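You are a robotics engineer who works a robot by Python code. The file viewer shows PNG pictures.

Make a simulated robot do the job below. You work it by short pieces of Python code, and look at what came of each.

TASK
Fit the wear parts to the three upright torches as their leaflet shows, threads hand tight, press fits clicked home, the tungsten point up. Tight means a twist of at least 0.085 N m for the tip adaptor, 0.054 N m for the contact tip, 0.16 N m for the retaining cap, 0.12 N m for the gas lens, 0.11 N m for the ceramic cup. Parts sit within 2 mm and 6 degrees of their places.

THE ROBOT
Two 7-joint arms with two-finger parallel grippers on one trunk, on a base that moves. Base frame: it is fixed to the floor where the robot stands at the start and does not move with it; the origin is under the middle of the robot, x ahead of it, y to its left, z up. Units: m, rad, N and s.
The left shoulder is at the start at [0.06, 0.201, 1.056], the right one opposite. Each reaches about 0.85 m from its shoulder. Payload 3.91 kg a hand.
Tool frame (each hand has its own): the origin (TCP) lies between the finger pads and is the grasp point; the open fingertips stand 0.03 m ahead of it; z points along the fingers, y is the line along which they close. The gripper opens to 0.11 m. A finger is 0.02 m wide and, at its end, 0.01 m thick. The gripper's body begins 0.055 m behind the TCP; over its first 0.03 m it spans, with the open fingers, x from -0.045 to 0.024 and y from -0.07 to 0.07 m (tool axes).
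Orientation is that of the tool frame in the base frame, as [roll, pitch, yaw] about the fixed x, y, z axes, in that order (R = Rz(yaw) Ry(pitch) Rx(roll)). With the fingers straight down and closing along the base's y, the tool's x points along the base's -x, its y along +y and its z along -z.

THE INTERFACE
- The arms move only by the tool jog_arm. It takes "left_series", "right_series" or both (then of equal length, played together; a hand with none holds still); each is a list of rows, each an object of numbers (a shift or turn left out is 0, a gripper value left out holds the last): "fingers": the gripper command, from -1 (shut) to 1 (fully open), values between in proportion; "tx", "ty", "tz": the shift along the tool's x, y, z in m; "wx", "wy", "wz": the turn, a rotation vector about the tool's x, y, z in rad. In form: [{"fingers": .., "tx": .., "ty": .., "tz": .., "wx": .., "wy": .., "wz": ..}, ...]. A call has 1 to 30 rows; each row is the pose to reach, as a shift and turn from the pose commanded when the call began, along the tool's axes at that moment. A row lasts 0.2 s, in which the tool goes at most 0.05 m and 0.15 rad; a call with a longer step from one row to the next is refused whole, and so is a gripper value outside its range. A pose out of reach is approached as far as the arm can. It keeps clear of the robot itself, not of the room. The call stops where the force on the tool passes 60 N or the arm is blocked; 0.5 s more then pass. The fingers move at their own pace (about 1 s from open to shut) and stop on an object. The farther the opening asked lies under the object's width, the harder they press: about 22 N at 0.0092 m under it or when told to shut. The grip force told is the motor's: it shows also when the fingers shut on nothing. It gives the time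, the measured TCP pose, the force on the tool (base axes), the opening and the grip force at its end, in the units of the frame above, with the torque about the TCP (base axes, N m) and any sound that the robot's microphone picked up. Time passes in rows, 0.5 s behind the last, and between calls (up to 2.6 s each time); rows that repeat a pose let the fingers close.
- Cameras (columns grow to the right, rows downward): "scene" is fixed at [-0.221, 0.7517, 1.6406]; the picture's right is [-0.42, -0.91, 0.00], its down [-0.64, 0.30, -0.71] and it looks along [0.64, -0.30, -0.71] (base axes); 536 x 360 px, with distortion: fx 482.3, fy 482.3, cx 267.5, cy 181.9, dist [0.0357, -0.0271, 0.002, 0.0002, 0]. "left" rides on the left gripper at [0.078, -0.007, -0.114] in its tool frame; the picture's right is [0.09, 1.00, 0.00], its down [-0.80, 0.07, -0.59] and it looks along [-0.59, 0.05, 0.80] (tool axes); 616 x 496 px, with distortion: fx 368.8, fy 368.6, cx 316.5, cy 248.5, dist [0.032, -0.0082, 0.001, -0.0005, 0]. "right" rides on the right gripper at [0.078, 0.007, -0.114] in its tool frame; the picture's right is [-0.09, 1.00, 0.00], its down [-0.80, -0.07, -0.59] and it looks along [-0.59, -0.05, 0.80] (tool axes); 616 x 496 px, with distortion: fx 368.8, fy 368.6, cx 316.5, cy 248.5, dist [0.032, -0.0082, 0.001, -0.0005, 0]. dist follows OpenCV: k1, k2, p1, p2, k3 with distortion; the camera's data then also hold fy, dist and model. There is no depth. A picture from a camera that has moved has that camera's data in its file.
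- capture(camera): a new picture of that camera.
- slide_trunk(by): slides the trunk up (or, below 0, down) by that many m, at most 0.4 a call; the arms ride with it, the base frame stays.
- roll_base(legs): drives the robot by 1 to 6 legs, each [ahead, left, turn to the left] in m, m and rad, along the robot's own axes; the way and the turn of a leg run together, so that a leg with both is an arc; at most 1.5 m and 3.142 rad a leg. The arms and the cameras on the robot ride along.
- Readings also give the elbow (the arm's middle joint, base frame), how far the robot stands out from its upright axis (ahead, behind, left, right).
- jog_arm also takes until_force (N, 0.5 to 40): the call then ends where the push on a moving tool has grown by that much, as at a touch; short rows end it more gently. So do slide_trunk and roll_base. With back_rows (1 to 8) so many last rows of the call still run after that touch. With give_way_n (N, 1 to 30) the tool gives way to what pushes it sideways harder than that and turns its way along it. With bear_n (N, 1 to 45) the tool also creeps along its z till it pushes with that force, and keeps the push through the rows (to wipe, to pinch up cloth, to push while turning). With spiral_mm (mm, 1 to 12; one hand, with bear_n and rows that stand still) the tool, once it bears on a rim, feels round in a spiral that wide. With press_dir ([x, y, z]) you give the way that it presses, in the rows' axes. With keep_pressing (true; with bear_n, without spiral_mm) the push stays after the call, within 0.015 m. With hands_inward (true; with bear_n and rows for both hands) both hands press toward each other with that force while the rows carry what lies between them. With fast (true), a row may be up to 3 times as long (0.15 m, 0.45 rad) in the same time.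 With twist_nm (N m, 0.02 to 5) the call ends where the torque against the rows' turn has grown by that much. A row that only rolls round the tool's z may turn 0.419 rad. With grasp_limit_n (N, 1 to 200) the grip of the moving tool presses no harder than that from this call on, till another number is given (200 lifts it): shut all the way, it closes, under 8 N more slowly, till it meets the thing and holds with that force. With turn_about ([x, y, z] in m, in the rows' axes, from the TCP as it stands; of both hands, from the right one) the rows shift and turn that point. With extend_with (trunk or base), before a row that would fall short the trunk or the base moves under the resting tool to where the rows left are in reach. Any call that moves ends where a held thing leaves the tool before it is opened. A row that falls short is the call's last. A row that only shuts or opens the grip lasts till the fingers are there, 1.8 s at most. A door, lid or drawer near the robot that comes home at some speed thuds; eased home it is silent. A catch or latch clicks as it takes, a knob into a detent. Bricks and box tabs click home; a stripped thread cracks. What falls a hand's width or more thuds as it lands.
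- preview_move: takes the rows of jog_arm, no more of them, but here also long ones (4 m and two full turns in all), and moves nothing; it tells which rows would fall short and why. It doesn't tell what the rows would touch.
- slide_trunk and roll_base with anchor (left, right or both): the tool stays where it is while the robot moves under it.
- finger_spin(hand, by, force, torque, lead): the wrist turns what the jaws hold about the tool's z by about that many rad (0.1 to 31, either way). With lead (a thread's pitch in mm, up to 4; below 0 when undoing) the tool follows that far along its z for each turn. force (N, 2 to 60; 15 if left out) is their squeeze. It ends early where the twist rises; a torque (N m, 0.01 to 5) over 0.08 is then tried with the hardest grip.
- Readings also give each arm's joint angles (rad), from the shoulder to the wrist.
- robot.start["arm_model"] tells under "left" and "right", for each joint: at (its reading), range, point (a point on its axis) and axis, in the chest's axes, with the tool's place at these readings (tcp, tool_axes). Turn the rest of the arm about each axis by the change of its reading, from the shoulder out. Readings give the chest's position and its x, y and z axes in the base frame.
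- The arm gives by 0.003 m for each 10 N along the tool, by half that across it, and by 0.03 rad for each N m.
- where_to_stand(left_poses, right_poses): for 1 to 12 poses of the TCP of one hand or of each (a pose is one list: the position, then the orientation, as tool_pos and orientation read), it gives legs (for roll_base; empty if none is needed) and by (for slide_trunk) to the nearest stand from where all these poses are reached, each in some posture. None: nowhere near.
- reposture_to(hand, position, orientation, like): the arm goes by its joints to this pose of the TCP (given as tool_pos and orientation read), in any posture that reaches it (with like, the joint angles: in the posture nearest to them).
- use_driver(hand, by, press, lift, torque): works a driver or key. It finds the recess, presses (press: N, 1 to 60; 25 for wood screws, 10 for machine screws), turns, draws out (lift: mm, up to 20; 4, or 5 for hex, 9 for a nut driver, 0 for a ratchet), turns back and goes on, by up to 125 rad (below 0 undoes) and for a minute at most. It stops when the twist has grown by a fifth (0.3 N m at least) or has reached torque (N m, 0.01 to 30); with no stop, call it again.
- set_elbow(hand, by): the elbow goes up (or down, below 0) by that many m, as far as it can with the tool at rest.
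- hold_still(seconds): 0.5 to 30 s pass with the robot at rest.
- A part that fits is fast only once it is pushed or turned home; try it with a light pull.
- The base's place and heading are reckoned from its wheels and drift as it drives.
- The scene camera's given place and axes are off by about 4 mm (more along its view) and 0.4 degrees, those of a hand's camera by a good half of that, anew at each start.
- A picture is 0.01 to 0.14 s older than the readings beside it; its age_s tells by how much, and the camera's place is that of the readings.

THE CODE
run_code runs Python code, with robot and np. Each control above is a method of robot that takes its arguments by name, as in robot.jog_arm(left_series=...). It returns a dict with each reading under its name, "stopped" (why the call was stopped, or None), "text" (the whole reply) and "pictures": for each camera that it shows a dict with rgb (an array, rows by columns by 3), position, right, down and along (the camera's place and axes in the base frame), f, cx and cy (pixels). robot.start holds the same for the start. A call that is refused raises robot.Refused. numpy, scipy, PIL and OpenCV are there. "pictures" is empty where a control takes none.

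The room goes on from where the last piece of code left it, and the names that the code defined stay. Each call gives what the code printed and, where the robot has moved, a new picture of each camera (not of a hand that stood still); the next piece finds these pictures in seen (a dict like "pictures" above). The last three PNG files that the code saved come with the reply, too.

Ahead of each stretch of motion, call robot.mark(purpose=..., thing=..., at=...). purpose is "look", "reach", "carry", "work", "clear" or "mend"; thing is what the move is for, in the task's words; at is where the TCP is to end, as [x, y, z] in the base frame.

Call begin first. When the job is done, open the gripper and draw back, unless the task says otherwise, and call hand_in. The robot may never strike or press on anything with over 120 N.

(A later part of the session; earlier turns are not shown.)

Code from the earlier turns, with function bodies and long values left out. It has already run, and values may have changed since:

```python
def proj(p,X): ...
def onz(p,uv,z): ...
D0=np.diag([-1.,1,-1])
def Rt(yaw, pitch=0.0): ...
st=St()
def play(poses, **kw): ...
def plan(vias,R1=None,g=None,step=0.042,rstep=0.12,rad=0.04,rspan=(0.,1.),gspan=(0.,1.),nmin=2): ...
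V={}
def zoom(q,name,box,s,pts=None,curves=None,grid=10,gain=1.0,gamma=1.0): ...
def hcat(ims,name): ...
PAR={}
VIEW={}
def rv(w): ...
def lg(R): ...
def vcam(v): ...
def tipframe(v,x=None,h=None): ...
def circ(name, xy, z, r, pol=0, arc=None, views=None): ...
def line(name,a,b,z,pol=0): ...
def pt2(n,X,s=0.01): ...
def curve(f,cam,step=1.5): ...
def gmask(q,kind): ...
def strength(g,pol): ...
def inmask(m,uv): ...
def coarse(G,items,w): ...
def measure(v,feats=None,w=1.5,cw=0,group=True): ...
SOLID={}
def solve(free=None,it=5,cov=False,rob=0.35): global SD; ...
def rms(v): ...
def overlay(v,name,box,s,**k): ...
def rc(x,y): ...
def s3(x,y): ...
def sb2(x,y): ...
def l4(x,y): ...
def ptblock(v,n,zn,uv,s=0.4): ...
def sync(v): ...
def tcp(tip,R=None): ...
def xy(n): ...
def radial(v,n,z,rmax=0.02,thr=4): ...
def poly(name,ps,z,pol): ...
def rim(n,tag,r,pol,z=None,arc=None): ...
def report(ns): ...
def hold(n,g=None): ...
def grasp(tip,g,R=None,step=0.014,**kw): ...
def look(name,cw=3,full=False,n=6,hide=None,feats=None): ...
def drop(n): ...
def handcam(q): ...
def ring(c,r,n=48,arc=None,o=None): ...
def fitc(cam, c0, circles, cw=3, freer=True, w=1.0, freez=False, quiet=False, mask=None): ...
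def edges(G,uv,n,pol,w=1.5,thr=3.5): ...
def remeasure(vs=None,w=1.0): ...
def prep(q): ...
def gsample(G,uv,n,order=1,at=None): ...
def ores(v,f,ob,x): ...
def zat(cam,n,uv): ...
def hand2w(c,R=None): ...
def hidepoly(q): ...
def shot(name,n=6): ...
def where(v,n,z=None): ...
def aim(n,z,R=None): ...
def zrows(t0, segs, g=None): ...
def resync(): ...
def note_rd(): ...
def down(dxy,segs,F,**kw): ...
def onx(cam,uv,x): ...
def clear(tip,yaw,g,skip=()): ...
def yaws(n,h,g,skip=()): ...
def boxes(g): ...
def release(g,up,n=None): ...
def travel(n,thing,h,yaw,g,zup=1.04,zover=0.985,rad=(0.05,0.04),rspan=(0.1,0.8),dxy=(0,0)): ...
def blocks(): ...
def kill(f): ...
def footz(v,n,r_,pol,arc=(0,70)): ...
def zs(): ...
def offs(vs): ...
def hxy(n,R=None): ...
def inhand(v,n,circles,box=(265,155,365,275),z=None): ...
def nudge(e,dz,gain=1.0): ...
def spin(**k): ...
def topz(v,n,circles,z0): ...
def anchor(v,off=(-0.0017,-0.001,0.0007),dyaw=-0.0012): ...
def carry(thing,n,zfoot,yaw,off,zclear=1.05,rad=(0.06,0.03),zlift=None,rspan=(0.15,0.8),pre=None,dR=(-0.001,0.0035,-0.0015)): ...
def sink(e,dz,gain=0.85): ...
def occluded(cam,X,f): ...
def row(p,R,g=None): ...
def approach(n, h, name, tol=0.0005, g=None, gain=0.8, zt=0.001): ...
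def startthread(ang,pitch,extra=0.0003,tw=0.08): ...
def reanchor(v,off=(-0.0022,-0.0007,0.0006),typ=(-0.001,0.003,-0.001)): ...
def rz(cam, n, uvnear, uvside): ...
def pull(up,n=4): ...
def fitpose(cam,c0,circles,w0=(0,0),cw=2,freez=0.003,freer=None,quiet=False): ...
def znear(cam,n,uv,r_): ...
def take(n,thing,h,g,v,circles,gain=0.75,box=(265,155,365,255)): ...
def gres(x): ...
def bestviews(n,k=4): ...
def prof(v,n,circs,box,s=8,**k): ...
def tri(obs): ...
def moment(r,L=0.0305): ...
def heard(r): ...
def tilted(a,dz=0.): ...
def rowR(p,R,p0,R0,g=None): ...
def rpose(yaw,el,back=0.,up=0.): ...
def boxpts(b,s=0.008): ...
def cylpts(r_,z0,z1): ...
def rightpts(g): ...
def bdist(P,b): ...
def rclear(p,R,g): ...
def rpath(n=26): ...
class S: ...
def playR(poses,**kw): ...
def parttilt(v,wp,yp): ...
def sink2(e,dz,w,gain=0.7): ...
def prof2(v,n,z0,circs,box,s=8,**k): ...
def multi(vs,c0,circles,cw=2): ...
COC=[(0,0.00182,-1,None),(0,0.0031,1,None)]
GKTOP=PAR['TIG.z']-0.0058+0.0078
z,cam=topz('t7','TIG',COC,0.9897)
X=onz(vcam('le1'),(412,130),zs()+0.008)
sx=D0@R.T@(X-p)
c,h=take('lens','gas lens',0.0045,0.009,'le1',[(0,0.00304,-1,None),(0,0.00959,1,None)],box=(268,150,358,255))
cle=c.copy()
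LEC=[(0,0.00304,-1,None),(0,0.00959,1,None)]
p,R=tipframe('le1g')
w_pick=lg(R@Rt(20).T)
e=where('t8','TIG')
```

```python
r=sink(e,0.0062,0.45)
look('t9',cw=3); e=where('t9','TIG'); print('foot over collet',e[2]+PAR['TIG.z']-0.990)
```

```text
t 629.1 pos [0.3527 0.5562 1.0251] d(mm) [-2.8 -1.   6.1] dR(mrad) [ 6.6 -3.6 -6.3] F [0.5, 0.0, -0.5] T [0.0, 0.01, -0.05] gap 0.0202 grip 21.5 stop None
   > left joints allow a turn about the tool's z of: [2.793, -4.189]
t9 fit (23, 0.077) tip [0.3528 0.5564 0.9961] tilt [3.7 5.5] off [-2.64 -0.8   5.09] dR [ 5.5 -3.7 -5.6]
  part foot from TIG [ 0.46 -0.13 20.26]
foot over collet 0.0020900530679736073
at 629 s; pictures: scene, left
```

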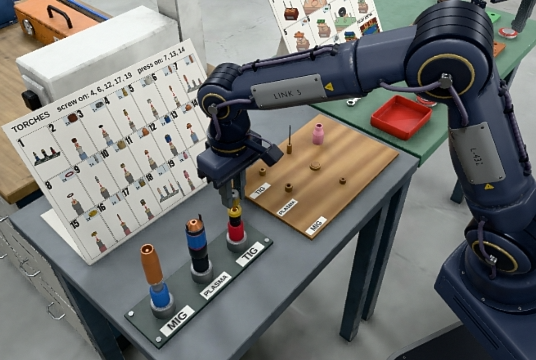

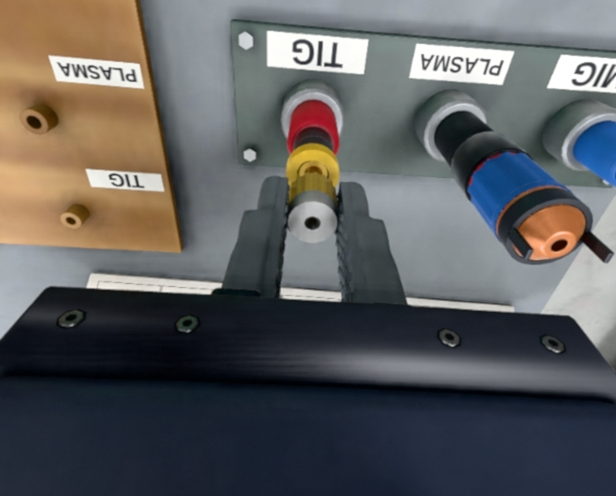

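```python
r=down((-0.0004,0.0001),[(0.020,0.001)],3.5)
look('t10',cw=3); e=where('t10','TIG'); print('foot over gasket',e[2]+PAR['TIG.z']-GKTOP)
fitc(handcam(V['t10']),cle,LEC)
zoom(V['t10'],'a.png',(270,135,355,250),7)
```

```text
t 633.0 pos [0.3522 0.558  1.0103] d(mm) [-3.3  0.8 -8.7] dR(mrad) [ 6.6 -3.6 -6.3] F [-2.7, -0.8, 0.2] T [-0.03, 0.0, -0.01] gap 0.0202 grip 22.0 stop stopped in row 17 (left hand): the force on the tool changed by as much as was asked; the commanded pose now lies on the row's line, as far along as the tool got
   > left joints allow a turn about the tool's z of: [2.793, -4.189]
   > stopped in row 17 (left hand): the force on the tool changed by as much as was asked; the commanded pose now lies on the row's line, as far along as the tool got
t10 fit (21, 0.069) tip [0.3523 0.5568 0.9823] tilt [2.7 3.6] off [-2.76 -0.46  6.03] dR [ 3.6 -2.7 -5.6]
  part foot from TIG [-0.07  0.31  6.39]
foot over gasket 0.004393254406227842
  circle at [-0.66  0.13 19.75] r [2.93 9.59] n [23, 68] med mm 0.034
at 633 s; pictures: scene, left, a.png
```

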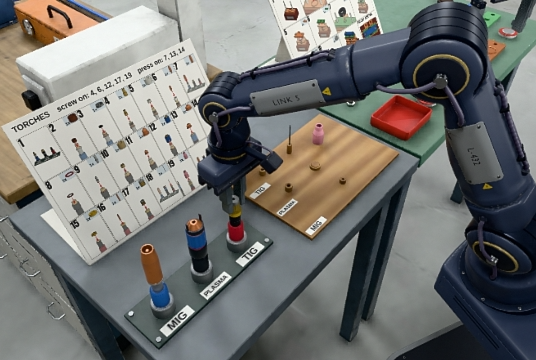

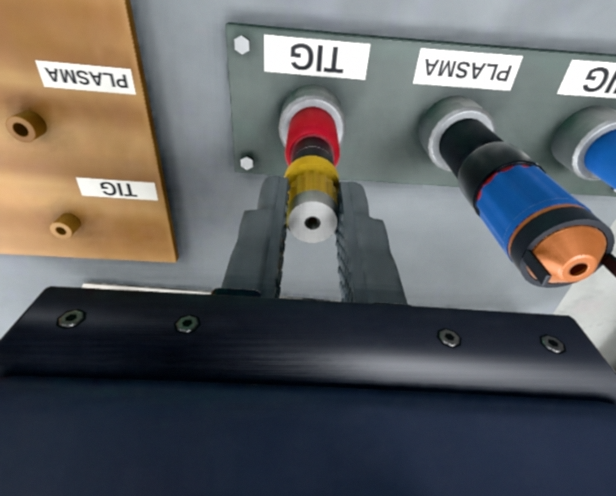

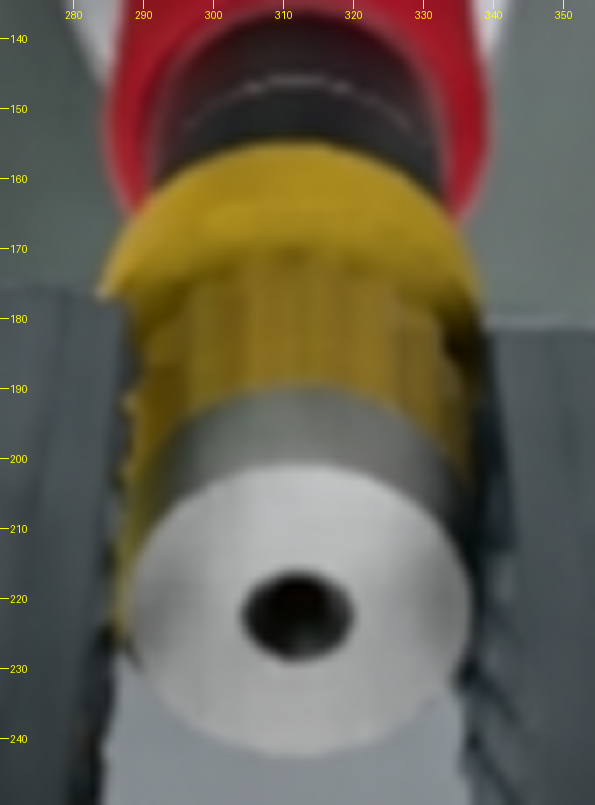

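```python
robot.mark(purpose='work',thing='gas lens',at=(st.p-[0,0,0.004]).tolist())
z0=tipframe('t10')[0][2]
ang=2.2; n=7; p0,R0_=st.p.copy(),st.R.copy()
ps=[(p0+[-0.0003,-0.0001,-(0.0004+0.0011*ang*(i+1)/n/6.283)],R0_@rv([0,0,ang*(i+1)/n]),None) for i in range(n)]
r=play(ps,twist_nm=0.09)
look('t11',cw=4); e=where('t11','TIG'); print('drop',(z0-tipframe('t11')[0][2])*1e3,'foot over gasket',e[2]+PAR['TIG.z']-GKTOP)
fitc(handcam(V['t11']),cle,LEC)
overlay('t11','a.png',(0,0,616,330),1.8,grid=50)
```

```text
t 635.0 pos [0.3511 0.5561 1.0096] d(mm) [-3.7 -1.1  6.1] dR(mrad) [ 0.4 -2.7 -5.5] F [-1.4, -2.9, 1.2] T [-0.16, 0.05, 0.04] gap 0.0202 grip 22.1 stop None
   > left joints allow a turn about the tool's z of: [0.524, -6.283]
t11 fit (14, 0.06) tip [0.3516 0.5559 0.9819] tilt [3.8 1.5] off [-3.11 -1.32  6.48] dR [ 1.5 -3.8 -6.7]
  part foot from TIG [0.14 0.1  6.07]
drop 0.3279071357250585 foot over gasket 0.0040693853091879895
  circle at [-0.7   0.13 19.75] r [2.92 9.58] n [23, 33] med mm 0.064
at 635 s; pictures: scene, left, a.png
```

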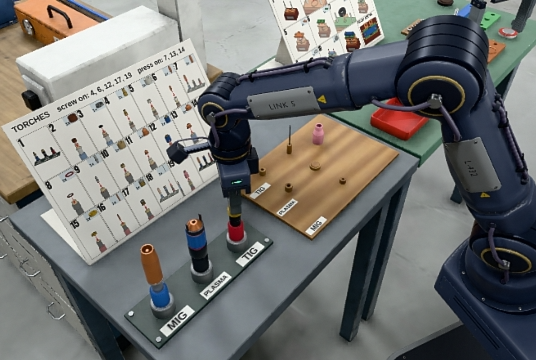

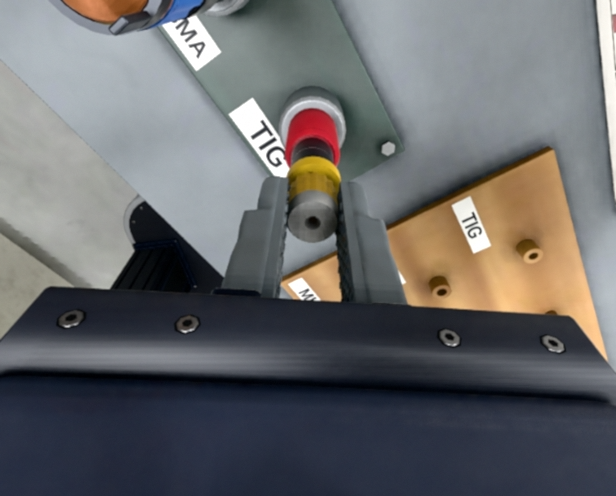

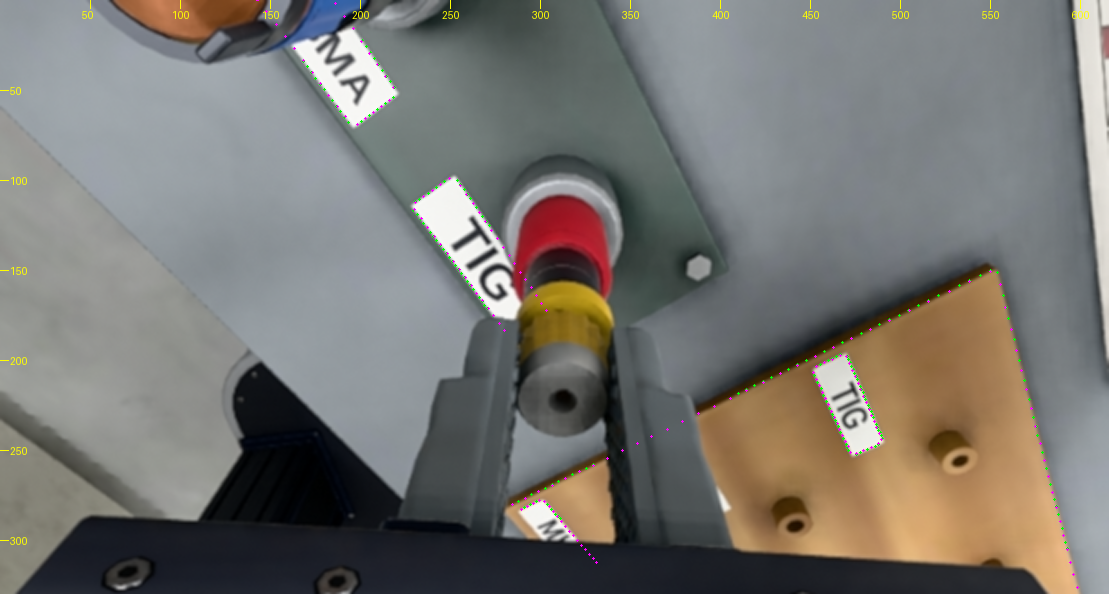

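```python
r=spin(by=31,force=15,torque=0.165,lead=1.0)
look('t12',cw=6); z,cam=topz('t12','TIG',LEC,0.999); print('foot over gasket',z-0.0238-GKTOP,'tips over gasket',tipframe('t12')[0][2]-GKTOP)
hcat([overlay('t12',None,(0,0,616,330),1.8,grid=50),zoom(cam,None,(270,125,355,250),4.8,curves=cam['dbg'])],'a.png')
```

```text
t 706.0 pos [0.3524 0.556  1.0075] d(mm) [-2.4 -1.2  6.1] dR(mrad) [  0.9 -16.1   0. ] F [-0.5, 0.0, -0.1] T [0.03, 0.02, -0.03] gap 0.0321 grip 0.2 stop the twist at the wrist rose to the torque asked for
   > fingers rolled: 16.842
   > strokes: 8
   > stopped: the twist at the wrist rose to the torque asked for
moved [ 1.3 -0.1 -2.1] yaw now 8.854043057183668
t12 fit (19, 0.065) tip [0.3528 0.5566 0.9789] tilt [14.7  0.2] off [-1.99 -0.55  5.57] dR [  0.2 -14.7  -0.4]
  circle at [351.2  556.33 999.  ] r [2.91 9.54] n [23, 72] med mm 0.049
  top at 0.99816 side miss mm [-0.02  0.09]
foot over gasket 0.000527136780720916 tips over gasket 0.005095777675774071
at 706 s; pictures: scene, left, a.png
```

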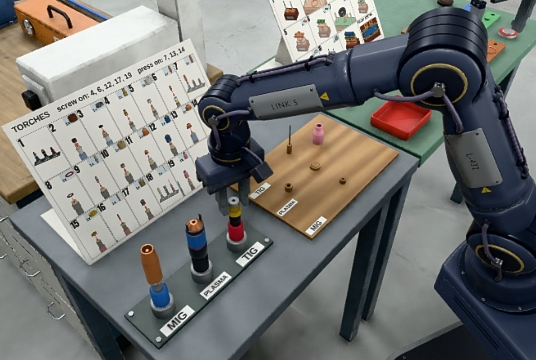

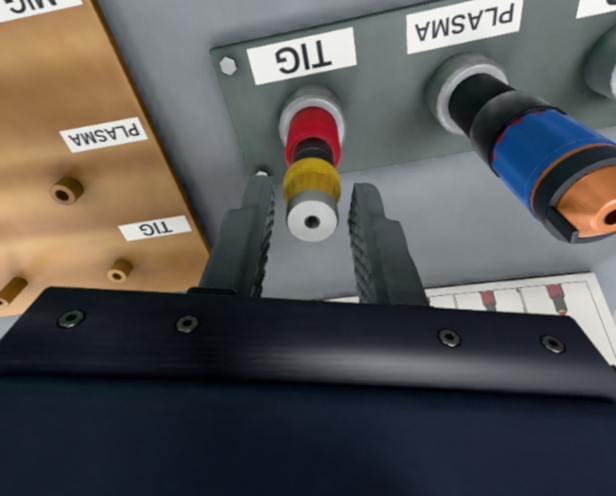

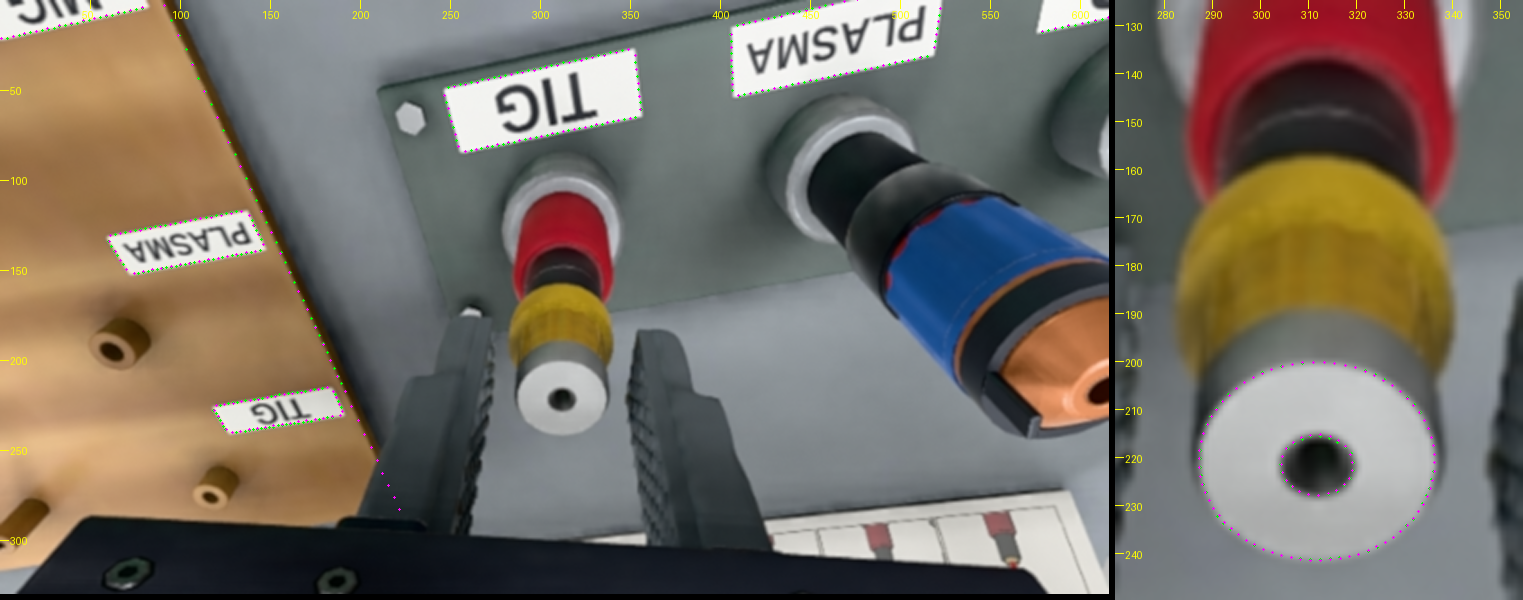

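```python
LETOP=0.9982
ims=[]
for v,b in (('co1',(40,150,160,275)),('co3',(0,165,140,315)),('co2',(0,165,140,315))):
    cam=vcam(v); cs=[proj(cam,np.array([np.r_[xy('wst'),z] for z in np.arange(PAR['wst.z'],PAR['tung.z'],0.002)])),proj(cam,np.r_[xy('tung'),PAR['tung.z']])]
    ims.append(zoom(VIEW[v]['q'],None,b,4.5,curves=cs))
hcat(ims,'b.png'); report(['tung','wst'])
SOLID['TIG']=lambda:(*xy('TIG'),[(0.87,0.895,0.023),(0.895,0.935,0.016),(0.935,0.974,0.013),(0.974,0.999,0.0105)])
reanchor('t12',off=(-0.0023,-0.0009,0.0054),typ=(0.004,-0.004,-0.001))
robot.mark(purpose='clear',thing='gas lens',at=(st.p+[0,0,0.04]).tolist())
st.held=None; st.off=np.array([-3.0,-1.6,5.2])*1e-3
r=travel('tung','tungsten',0.097,15,0.022,zup=1.03,zover=1.01,rad=(0.03,0.03))
look('tu1',cw=7); print(tipframe('tu1')[0]-np.r_[xy('tung'),PAR['tung.z']])
cam=vcam('tu1'); cs=[proj(cam,np.array([np.r_[xy('wst'),z] for z in np.arange(PAR['wst.z'],PAR['tung.z'],0.004)])),proj(cam,np.r_[xy('tung'),PAR['tung.z']])]
hcat([overlay('tu1',None,(0,0,616,330),1.8,grid=50),zoom(V['tu1'],None,(280,105,350,205),6,curves=cs)],'a.png')
```

```text
tung [0.5566 0.3363] h 86.12 {} {}
wst [0.5568 0.3366] h 26.13 {'ro': np.float64(5.8)} {}
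t 708.8 pos [0.5561 0.3373 0.9941] d(mm) [-3.5 -0.6  5.8] dR(mrad) [ 8.4 -1.9 -0.2] F [-0.5, -0.5, 0.1] T [-0.01, -0.04, 0.03] gap 0.022 grip 0.0 stop None
   > left joints allow a turn about the tool's z of: [3.491, -3.316]
tu1 fit (9, 0.065) tip [0.5572 0.337  0.9648] tilt [3.6 7.7] off [-2.44 -0.84  4.48] dR [ 7.7 -3.6  0.7]
[0.0006 0.0008 0.0102]
at 709 s; pictures: scene, left, b.png, a.png
```

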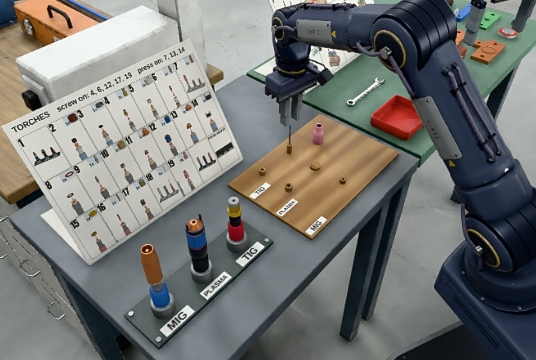

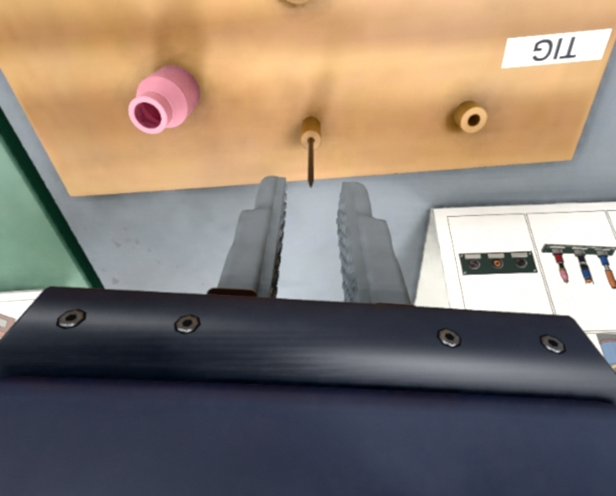

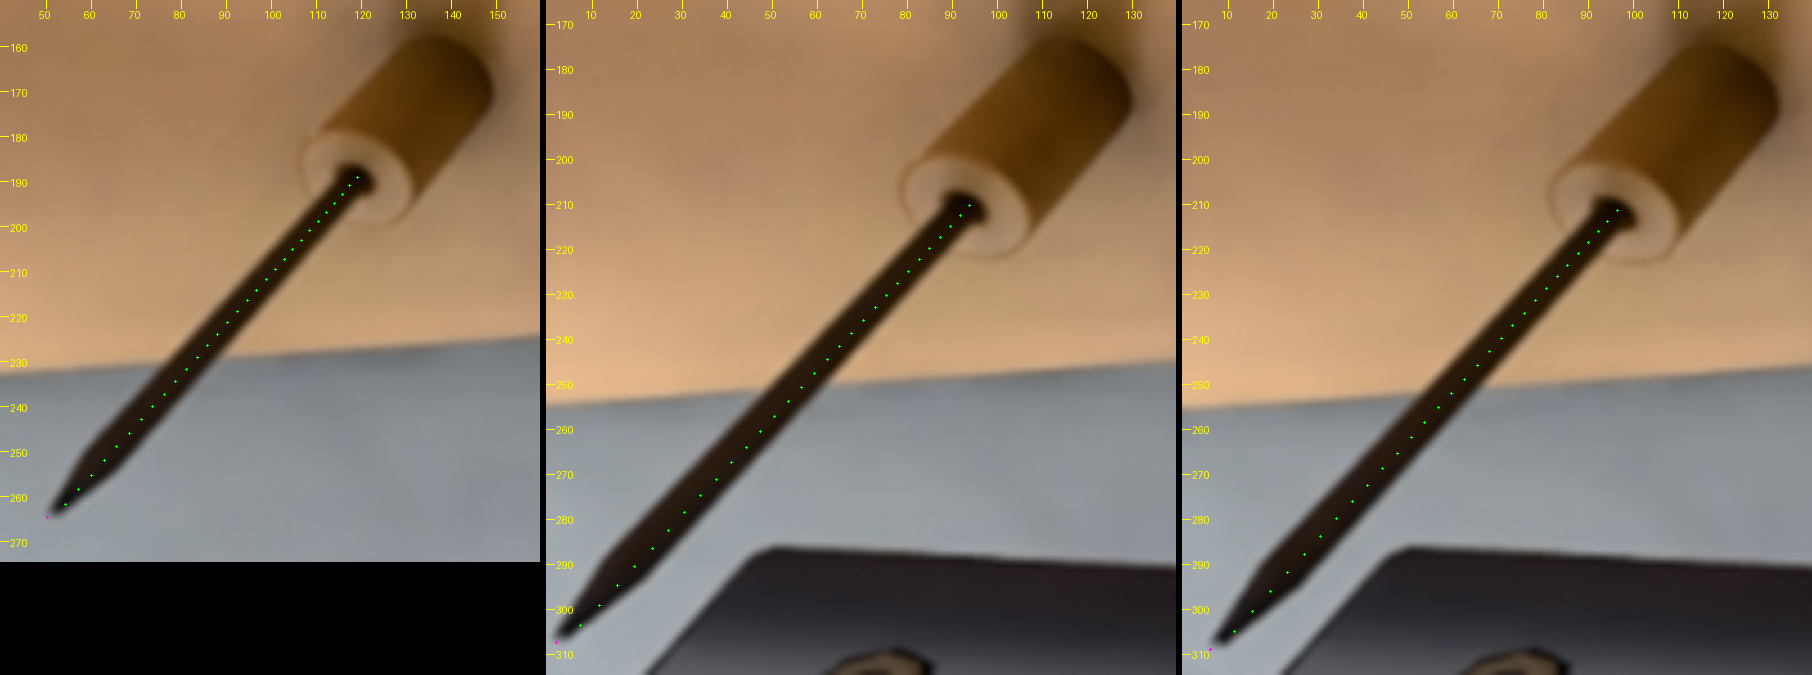

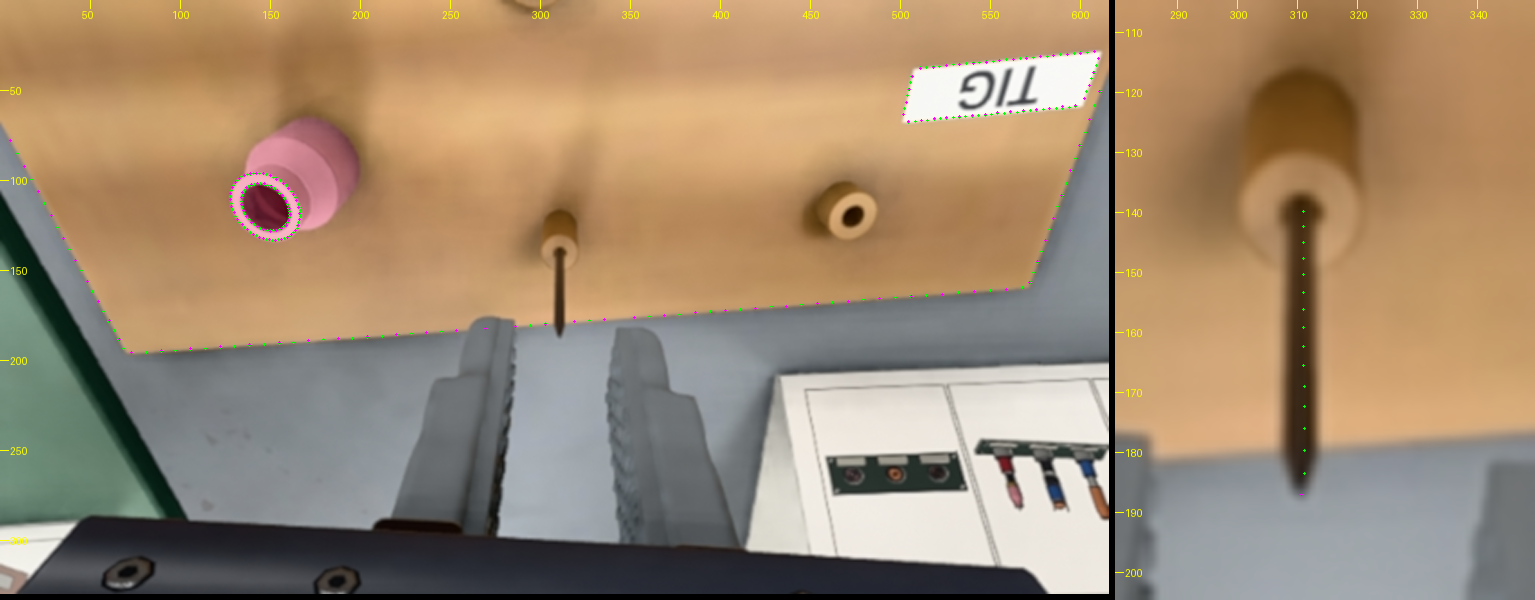

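```python
PAR['tung.x'],PAR['tung.y']=0.55675,0.33635
robot.mark(purpose='reach',thing='tungsten',at=tcp([*xy('tung'),zs()+0.059]).tolist())
st.off+=np.array([-0.0002,-0.0002,0.0003])
e=approach('tung',0.059,'tu2',g=0.0,tol=0.0005,zt=0.0015,gain=0.7)
drop('tung'); look('tu3',cw=3); p,R=tipframe('tu3'); h=p[2]-zs(); print('tip over tray',h)
foot=D0@R.T@(np.r_[xy('tung'),zs()+0.0023]-p); top=D0@R.T@(np.r_[xy('tung'),zs()+0.085]-p); print(np.round(foot*1e3,2),np.round(top*1e3,2))
hc=handcam(V['tu3']); cs=[proj(hc,np.linspace(foot,top,30))]
hcat([zoom(V['tu2'],None,(280,125,350,245),6),zoom(V['tu3'],None,(280,125,350,245),6),zoom(V['tu3'],None,(280,125,350,245),6,curves=cs)],'a.png')
```

```text
t 710.4 pos [0.5571 0.3363 0.955 ] d(mm) [-2.3 -0.9  3.6] dR(mrad) [ 8.4 -1.9 -1.2] F [0.9, -0.6, -0.7] T [0.01, 0.0, 0.01] gap 0.022 grip 0.1 stop None
   > left joints allow a turn about the tool's z of: [3.491, -3.316]
tu2 fit (7, 0.079) tip [0.5571 0.3367 0.9277] tilt [2.7 7.7] off [-2.38 -0.45  4.28] dR [ 7.7 -2.7  0.2]
  off by [ 0.26  0.59 -0.5 ]
t 711.3 pos [0.557  0.3375 0.9575] d(mm) [-2.3  0.7  5.7] dR(mrad) [ 4.8 -3.9 -0.2] F [-0.2, -0.9, 0.2] T [-0.02, 0.01, -0.01] gap 0.0022 grip 22.4 stop None
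   > left joints allow a turn about the tool's z of: [3.491, -3.316]
tu3 fit (7, 0.075) tip [0.5569 0.3368 0.929 ] tilt [2.7 6.3] off [-2.36  0.01  5.15] dR [ 6.3 -2.7  0.1]
tip over tray 0.05972752659651981
[ -0.5   -0.7  -57.42] [-0.16 -0.26 25.28]
at 711 s; pictures: scene, left, a.png
```

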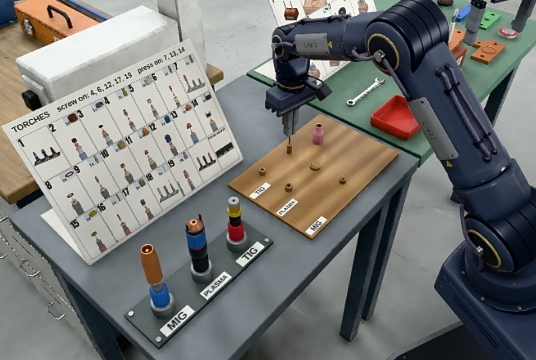

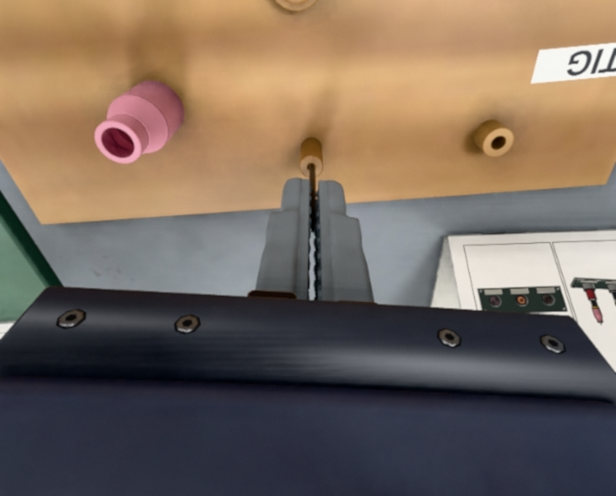

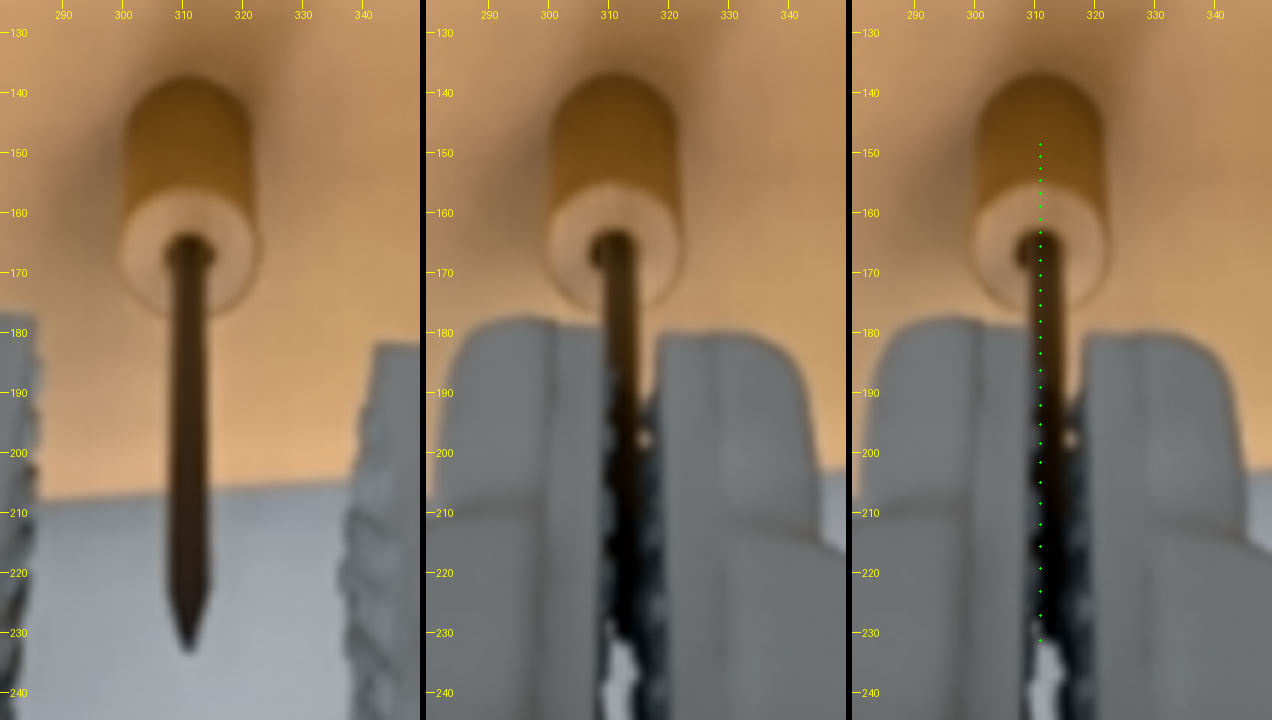

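```python
foot=np.array([-0.0005,0.00005,-0.0574]); st.held=(foot,[(0,0.083,0.0015)])
st.off=np.array([-2.5,-1.2,5.0])*1e-3; st.dR=np.array([0.005,-0.003,-0.002]); Rl=Rt(24); t=aim('TIG',LETOP+0.009,Rl)
robot.mark(purpose='carry',thing='tungsten',at=t.tolist())
p0=st.p.copy(); up=[(p0+[0,-0.0003,z],st.R,None) for z in (0.004,0.011,0.020,0.032)]
st.p=up[-1][0]; a=st.p.copy(); a[2]=t[2]+0.015; b=t+[0,0,0.025]
ps=plan([a,b,t],Rl,rad=(0.07,0.022),rspan=(0.1,0.8)); st.p=p0
r=play(up+ps)
look('t13',cw=4); e=where('t13','TIG'); print('foot over lens',e[2]+PAR['TIG.z']-LETOP)
hc=handcam(V['t13']); cs=[proj(hc,ring(foot,0.0015,30,None,hc['position'])[0])]
hcat([overlay('t13',None,(0,0,616,330),1.5,grid=50),zoom(V['t13'],None,(285,115,340,195),7),zoom(V['t13'],None,(285,115,340,195),7,curves=cs)],'a.png')
```

```text
t 715.2 pos [0.3504 0.5551 1.0951] d(mm) [-4.2 -2.3  7.5] dR(mrad) [ 5.6 -6.3 -2.3] F [0.1, 0.5, -0.1] T [0.01, -0.01, -0.03] gap 0.0022 grip 22.2 stop None
   > left joints allow a turn about the tool's z of: [2.618, -3.491]
t13 fit (25, 0.072) tip [0.351  0.556  1.0652] tilt [7.8 6. ] off [-3.52 -1.49  5.61] dR [ 6.  -7.8 -2.8]
  part foot from TIG [-0.74 -0.23 35.98]
foot over lens 0.009613626954204424
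at 715 s; pictures: scene, left, a.png
```

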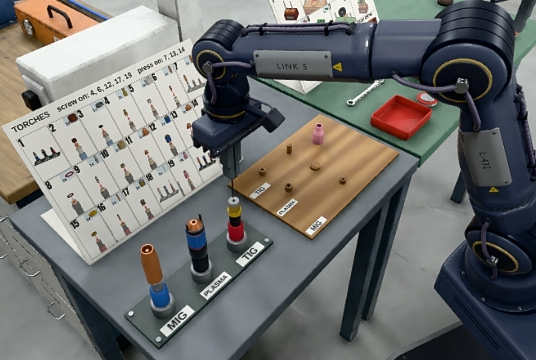

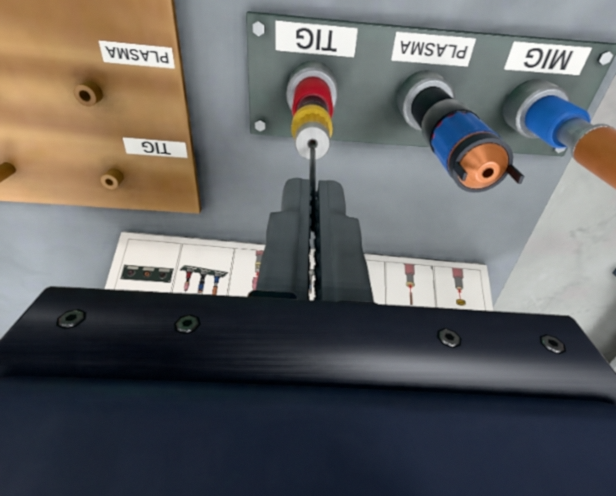

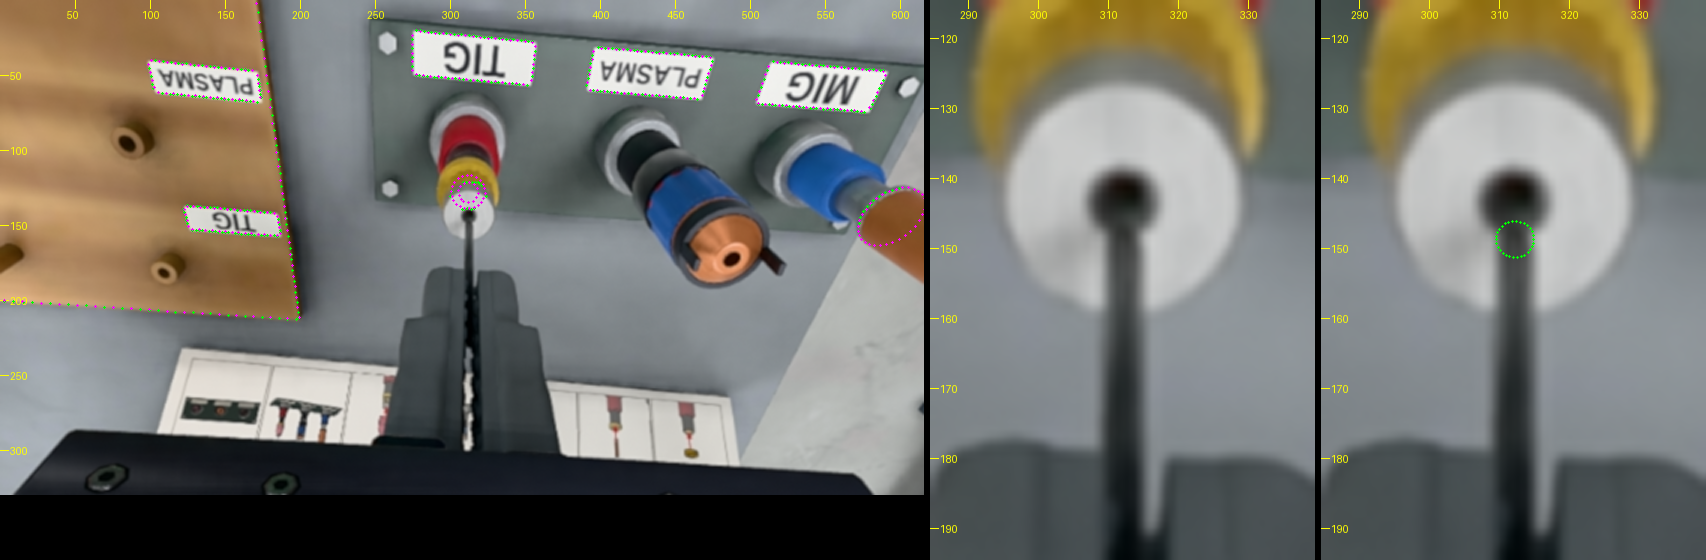

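```python
r=sink(e,0.0075,0.2)
look('t14',cw=3); e=where('t14','TIG'); print('foot over lens',e[2]+PAR['TIG.z']-LETOP)
hc=handcam(V['t14']); cs=[proj(hc,ring(foot,0.0015,30,None,hc['position'])[0])]
hcat([zoom(V['t14'],None,(285,115,340,195),7),zoom(V['t14'],None,(285,115,340,195),7,curves=cs)],'a.png')
```

```text
t 716.1 pos [0.3509 0.556  1.0871] d(mm) [-3.8 -1.5  7. ] dR(mrad) [ 5.6 -6.3 -2.3] F [-0.8, 0.4, -0.1] T [0.0, -0.01, 0.04] gap 0.0022 grip 21.7 stop None
   > left joints allow a turn about the tool's z of: [2.618, -3.491]
t14 fit (25, 0.08) tip [0.3518 0.5562 1.0578] tilt [8.4 5.6] off [-2.95 -1.32  5.72] dR [ 5.6 -8.3 -2.8]
  part foot from TIG [ 0.   -0.04 28.59]
foot over lens 0.0022218452738180794
at 716 s; pictures: scene, left, a.png
```

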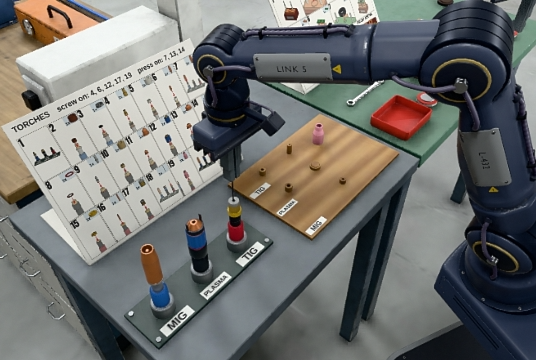

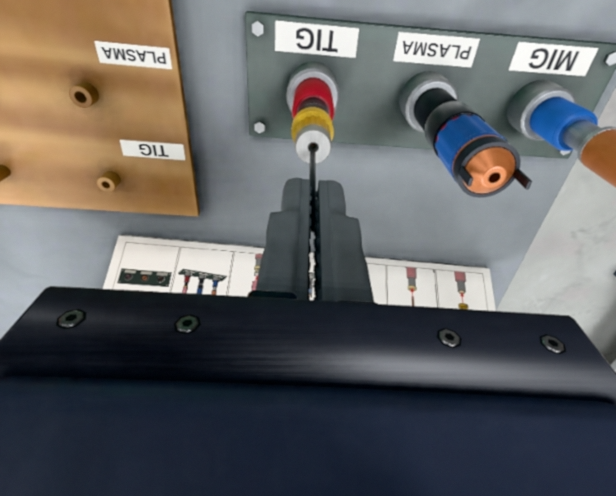

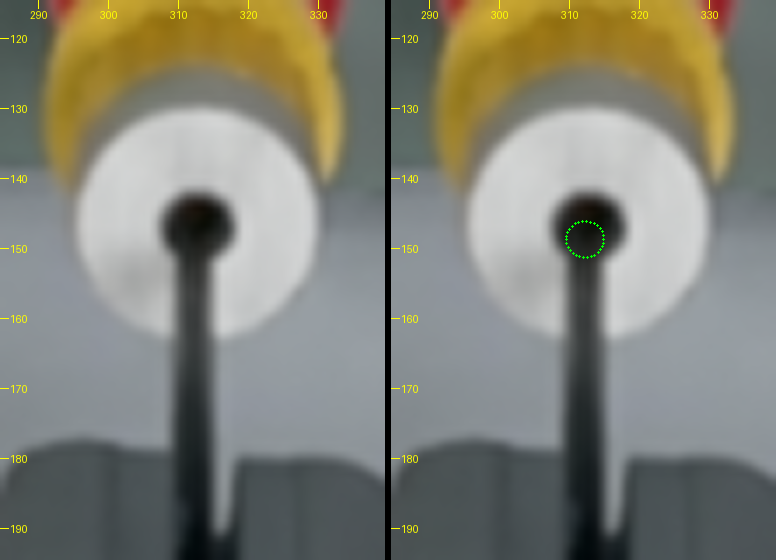

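```python
r=down((-0.0001,-0.0001),[(0.012,0.001),(0.033,0.003),(0.0112,0.0016)],3)
look('t15',cw=3); e=where('t15','TIG'); print('foot under lens top',LETOP-e[2]-PAR['TIG.z'],'tips over lens',tipframe('t15')[0][2]-LETOP)
zoom(V['t15'],'a.png',(270,125,355,250),6)
```

```text
t 717.5 pos [0.3522 0.556  1.083 ] d(mm) [-2.5 -1.5  2.9] dR(mrad) [ 5.7 -4.  -1.3] F [-2.1, -0.3, -0.1] T [0.01, 0.12, 0.01] gap 0.0022 grip 22.2 stop stopped in row 5 (left hand): the force on the tool changed by as much as was asked; the commanded pose now lies on the row's line, as far along as the tool got
   > left joints allow a turn about the tool's z of: [2.618, -3.491]
   > stopped in row 5 (left hand): the force on the tool changed by as much as was asked; the commanded pose now lies on the row's line, as far along as the tool got
t15 fit (25, 0.072) tip [0.3515 0.5561 1.0554] tilt [3.8 4.6] off [-3.13 -1.29  7.43] dR [ 4.6 -3.8 -2.7]
  part foot from TIG [-0.53 -0.17 26.2 ]
foot under lens top 0.0001703615246526624 tips over lens 0.057231163801344964
at 718 s; pictures: scene, a.png
```

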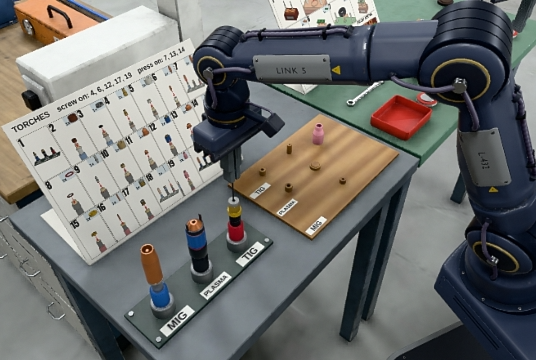

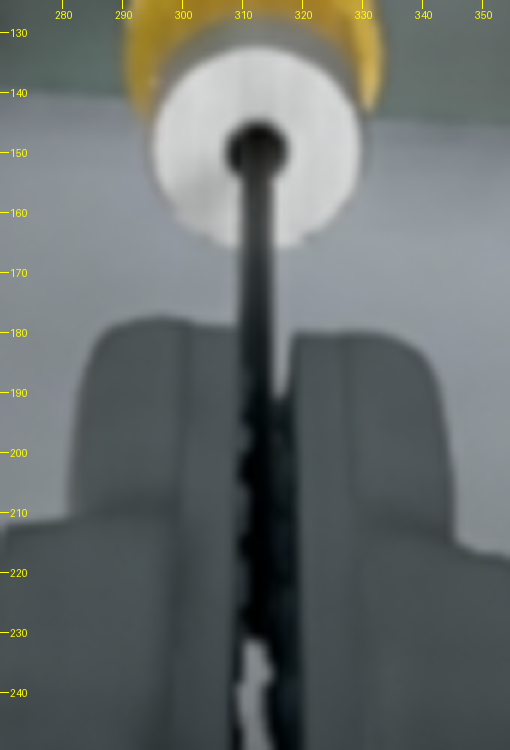

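```python
r=down((-0.0007,-0.0001),[(0.012,0.001)],3)
look('t16',cw=3); e=where('t16','TIG'); print('foot under lens top',LETOP-e[2]-PAR['TIG.z'],'tips over lens',tipframe('t16')[0][2]-LETOP)
zoom(V['t16'],'a.png',(270,125,355,250),6)
```

```text
t 720.4 pos [0.3496 0.5556 1.0723] d(mm) [-4.3 -1.7  8.3] dR(mrad) [  5.4 -10.7  -0.3] F [-0.8, 0.6, 0.1] T [0.02, 0.0, -0.03] gap 0.0022 grip 21.5 stop None
   > left joints allow a turn about the tool's z of: [2.793, -3.491]
t16 fit (24, 0.078) tip [0.3505 0.556  1.0438] tilt [7.8 4.8] off [-3.37 -1.27  7.8 ] dR [ 4.8 -7.8 -3. ]
  part foot from TIG [-1.24 -0.24 14.56]
foot under lens top 0.011802831649156187 tips over lens 0.04559924122253123
at 720 s; pictures: scene, left, a.png
```

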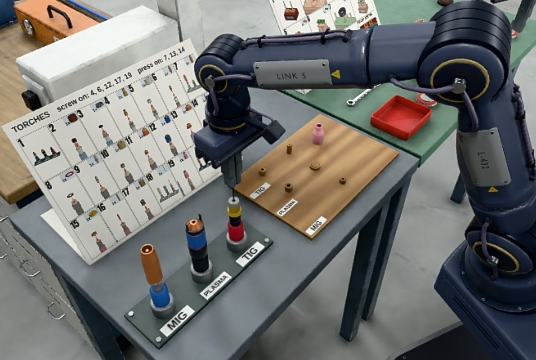

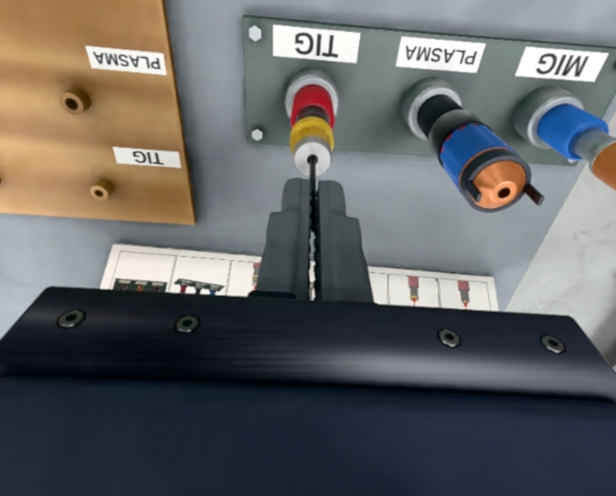

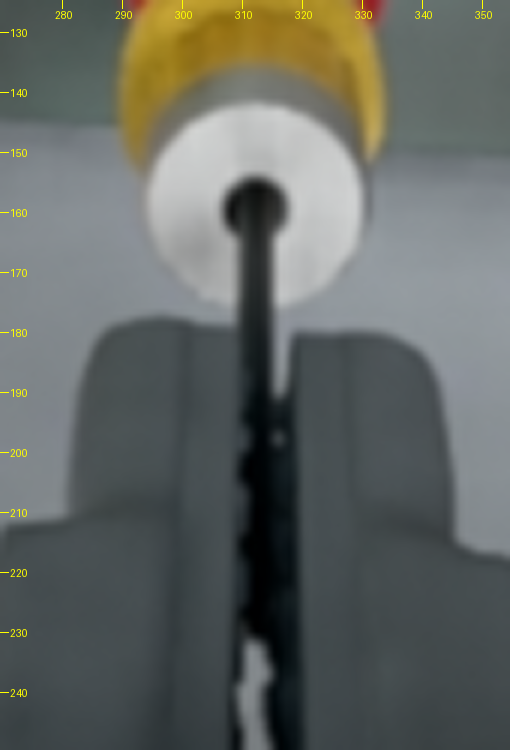

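```python
note_rd(); p0,R0_=st.p.copy(),st.R.copy(); w=np.array([-0.005,0.018,0]); sh=np.cross(w,[0,0,0.068])
zz=list(np.arange(1,13)*0.0025)+list(0.030+np.arange(1,10)*0.0015)
ps=[(p0+sh*min(1,z/0.014)-[0,0,z],rv(w*min(1,z/0.014))@R0_,None) for z in zz]
r=play(ps,until_force=3.5)
if r['stopped']:
    resync(); f=min(1,(p0[2]-st.p[2])/0.014); st.p[:2]=(p0+sh*f)[:2]; st.R=rv(w*f)@R0_
look('t17',cw=3); p,R=tipframe('t17'); print('tips off axis',np.round((p[:2]-xy('TIG'))*1e3,2),'tips over lens',p[2]-LETOP,'point at',p[2]+0.0253)
zoom(V['t17'],'a.png',(270,125,355,250),6)
```

```text
t 724.3 pos [0.3525 0.5578 1.0387] d(mm) [ -1.4   0.5 -25.3] dR(mrad) [ 4.5 18.4 -1.4] F [0.9, 0.6, 1.2] T [0.01, 0.01, -0.01] gap 0.0022 grip 22.1 stop stopped in row 17 (left hand): the force on the tool changed by as much as was asked; the commanded pose now lies on the row's line, as far along as the tool got
   > left joints allow a turn about the tool's z of: [2.793, -4.189]
   > stopped in row 17 (left hand): the force on the tool changed by as much as was asked; the commanded pose now lies on the row's line, as far along as the tool got
t17 fit (22, 0.074) tip [0.3519 0.5565 1.01  ] tilt [-16.5   2.5] off [-2.74 -0.96  7.55] dR [ 7.5 -1.5 -2.6]
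tips off axis [0.13 0.15] tips over lens 0.01175656118584012 point at 1.0352565611858402
at 724 s; pictures: scene, left, a.png
```

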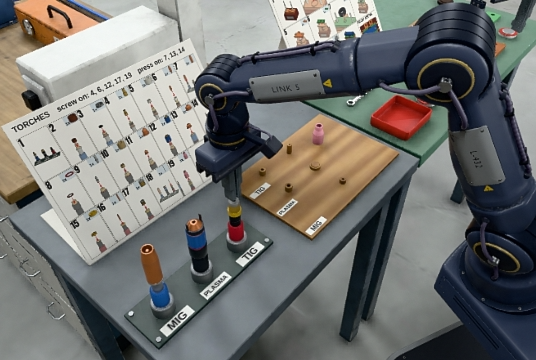

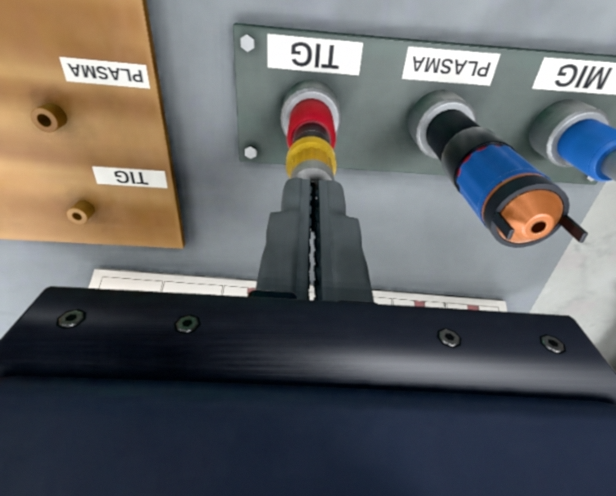

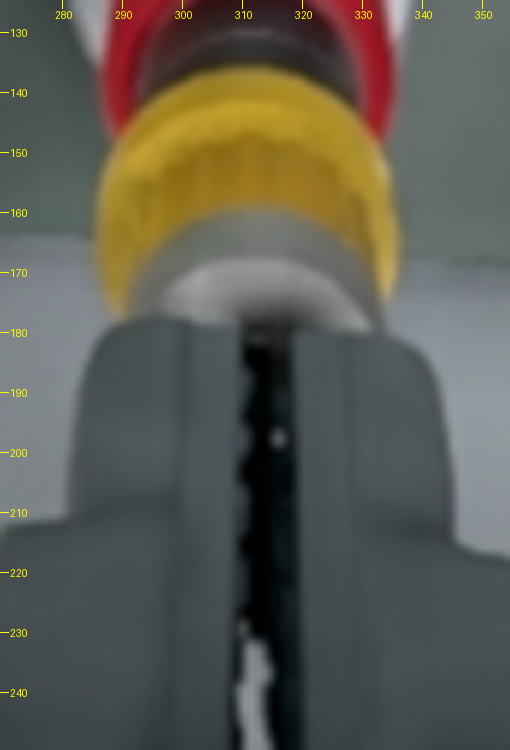

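```python
def rot(im): return im.rotate(180)
ims=[zoom(V['leaf2'],None,(220,85,305,150),14,grid=10),zoom(V['leaf2'],None,(322,60,362,140),11,grid=10)]
hcat(ims,'a.png')
ims=[zoom(V['leaf2'],None,(380,80,465,148),13,grid=10),zoom(V['leaf2'],None,(480,70,525,142),12,grid=10)]
hcat(ims,'b.png')
ims=[zoom(V['tu1'],None,(535,235,616,300),11,grid=10),zoom(V['tu3'],None,(560,270,616,330),12,grid=10)]
hcat(ims,'c.png')
```

```text
at 724 s; pictures: a.png, b.png, c.png
```

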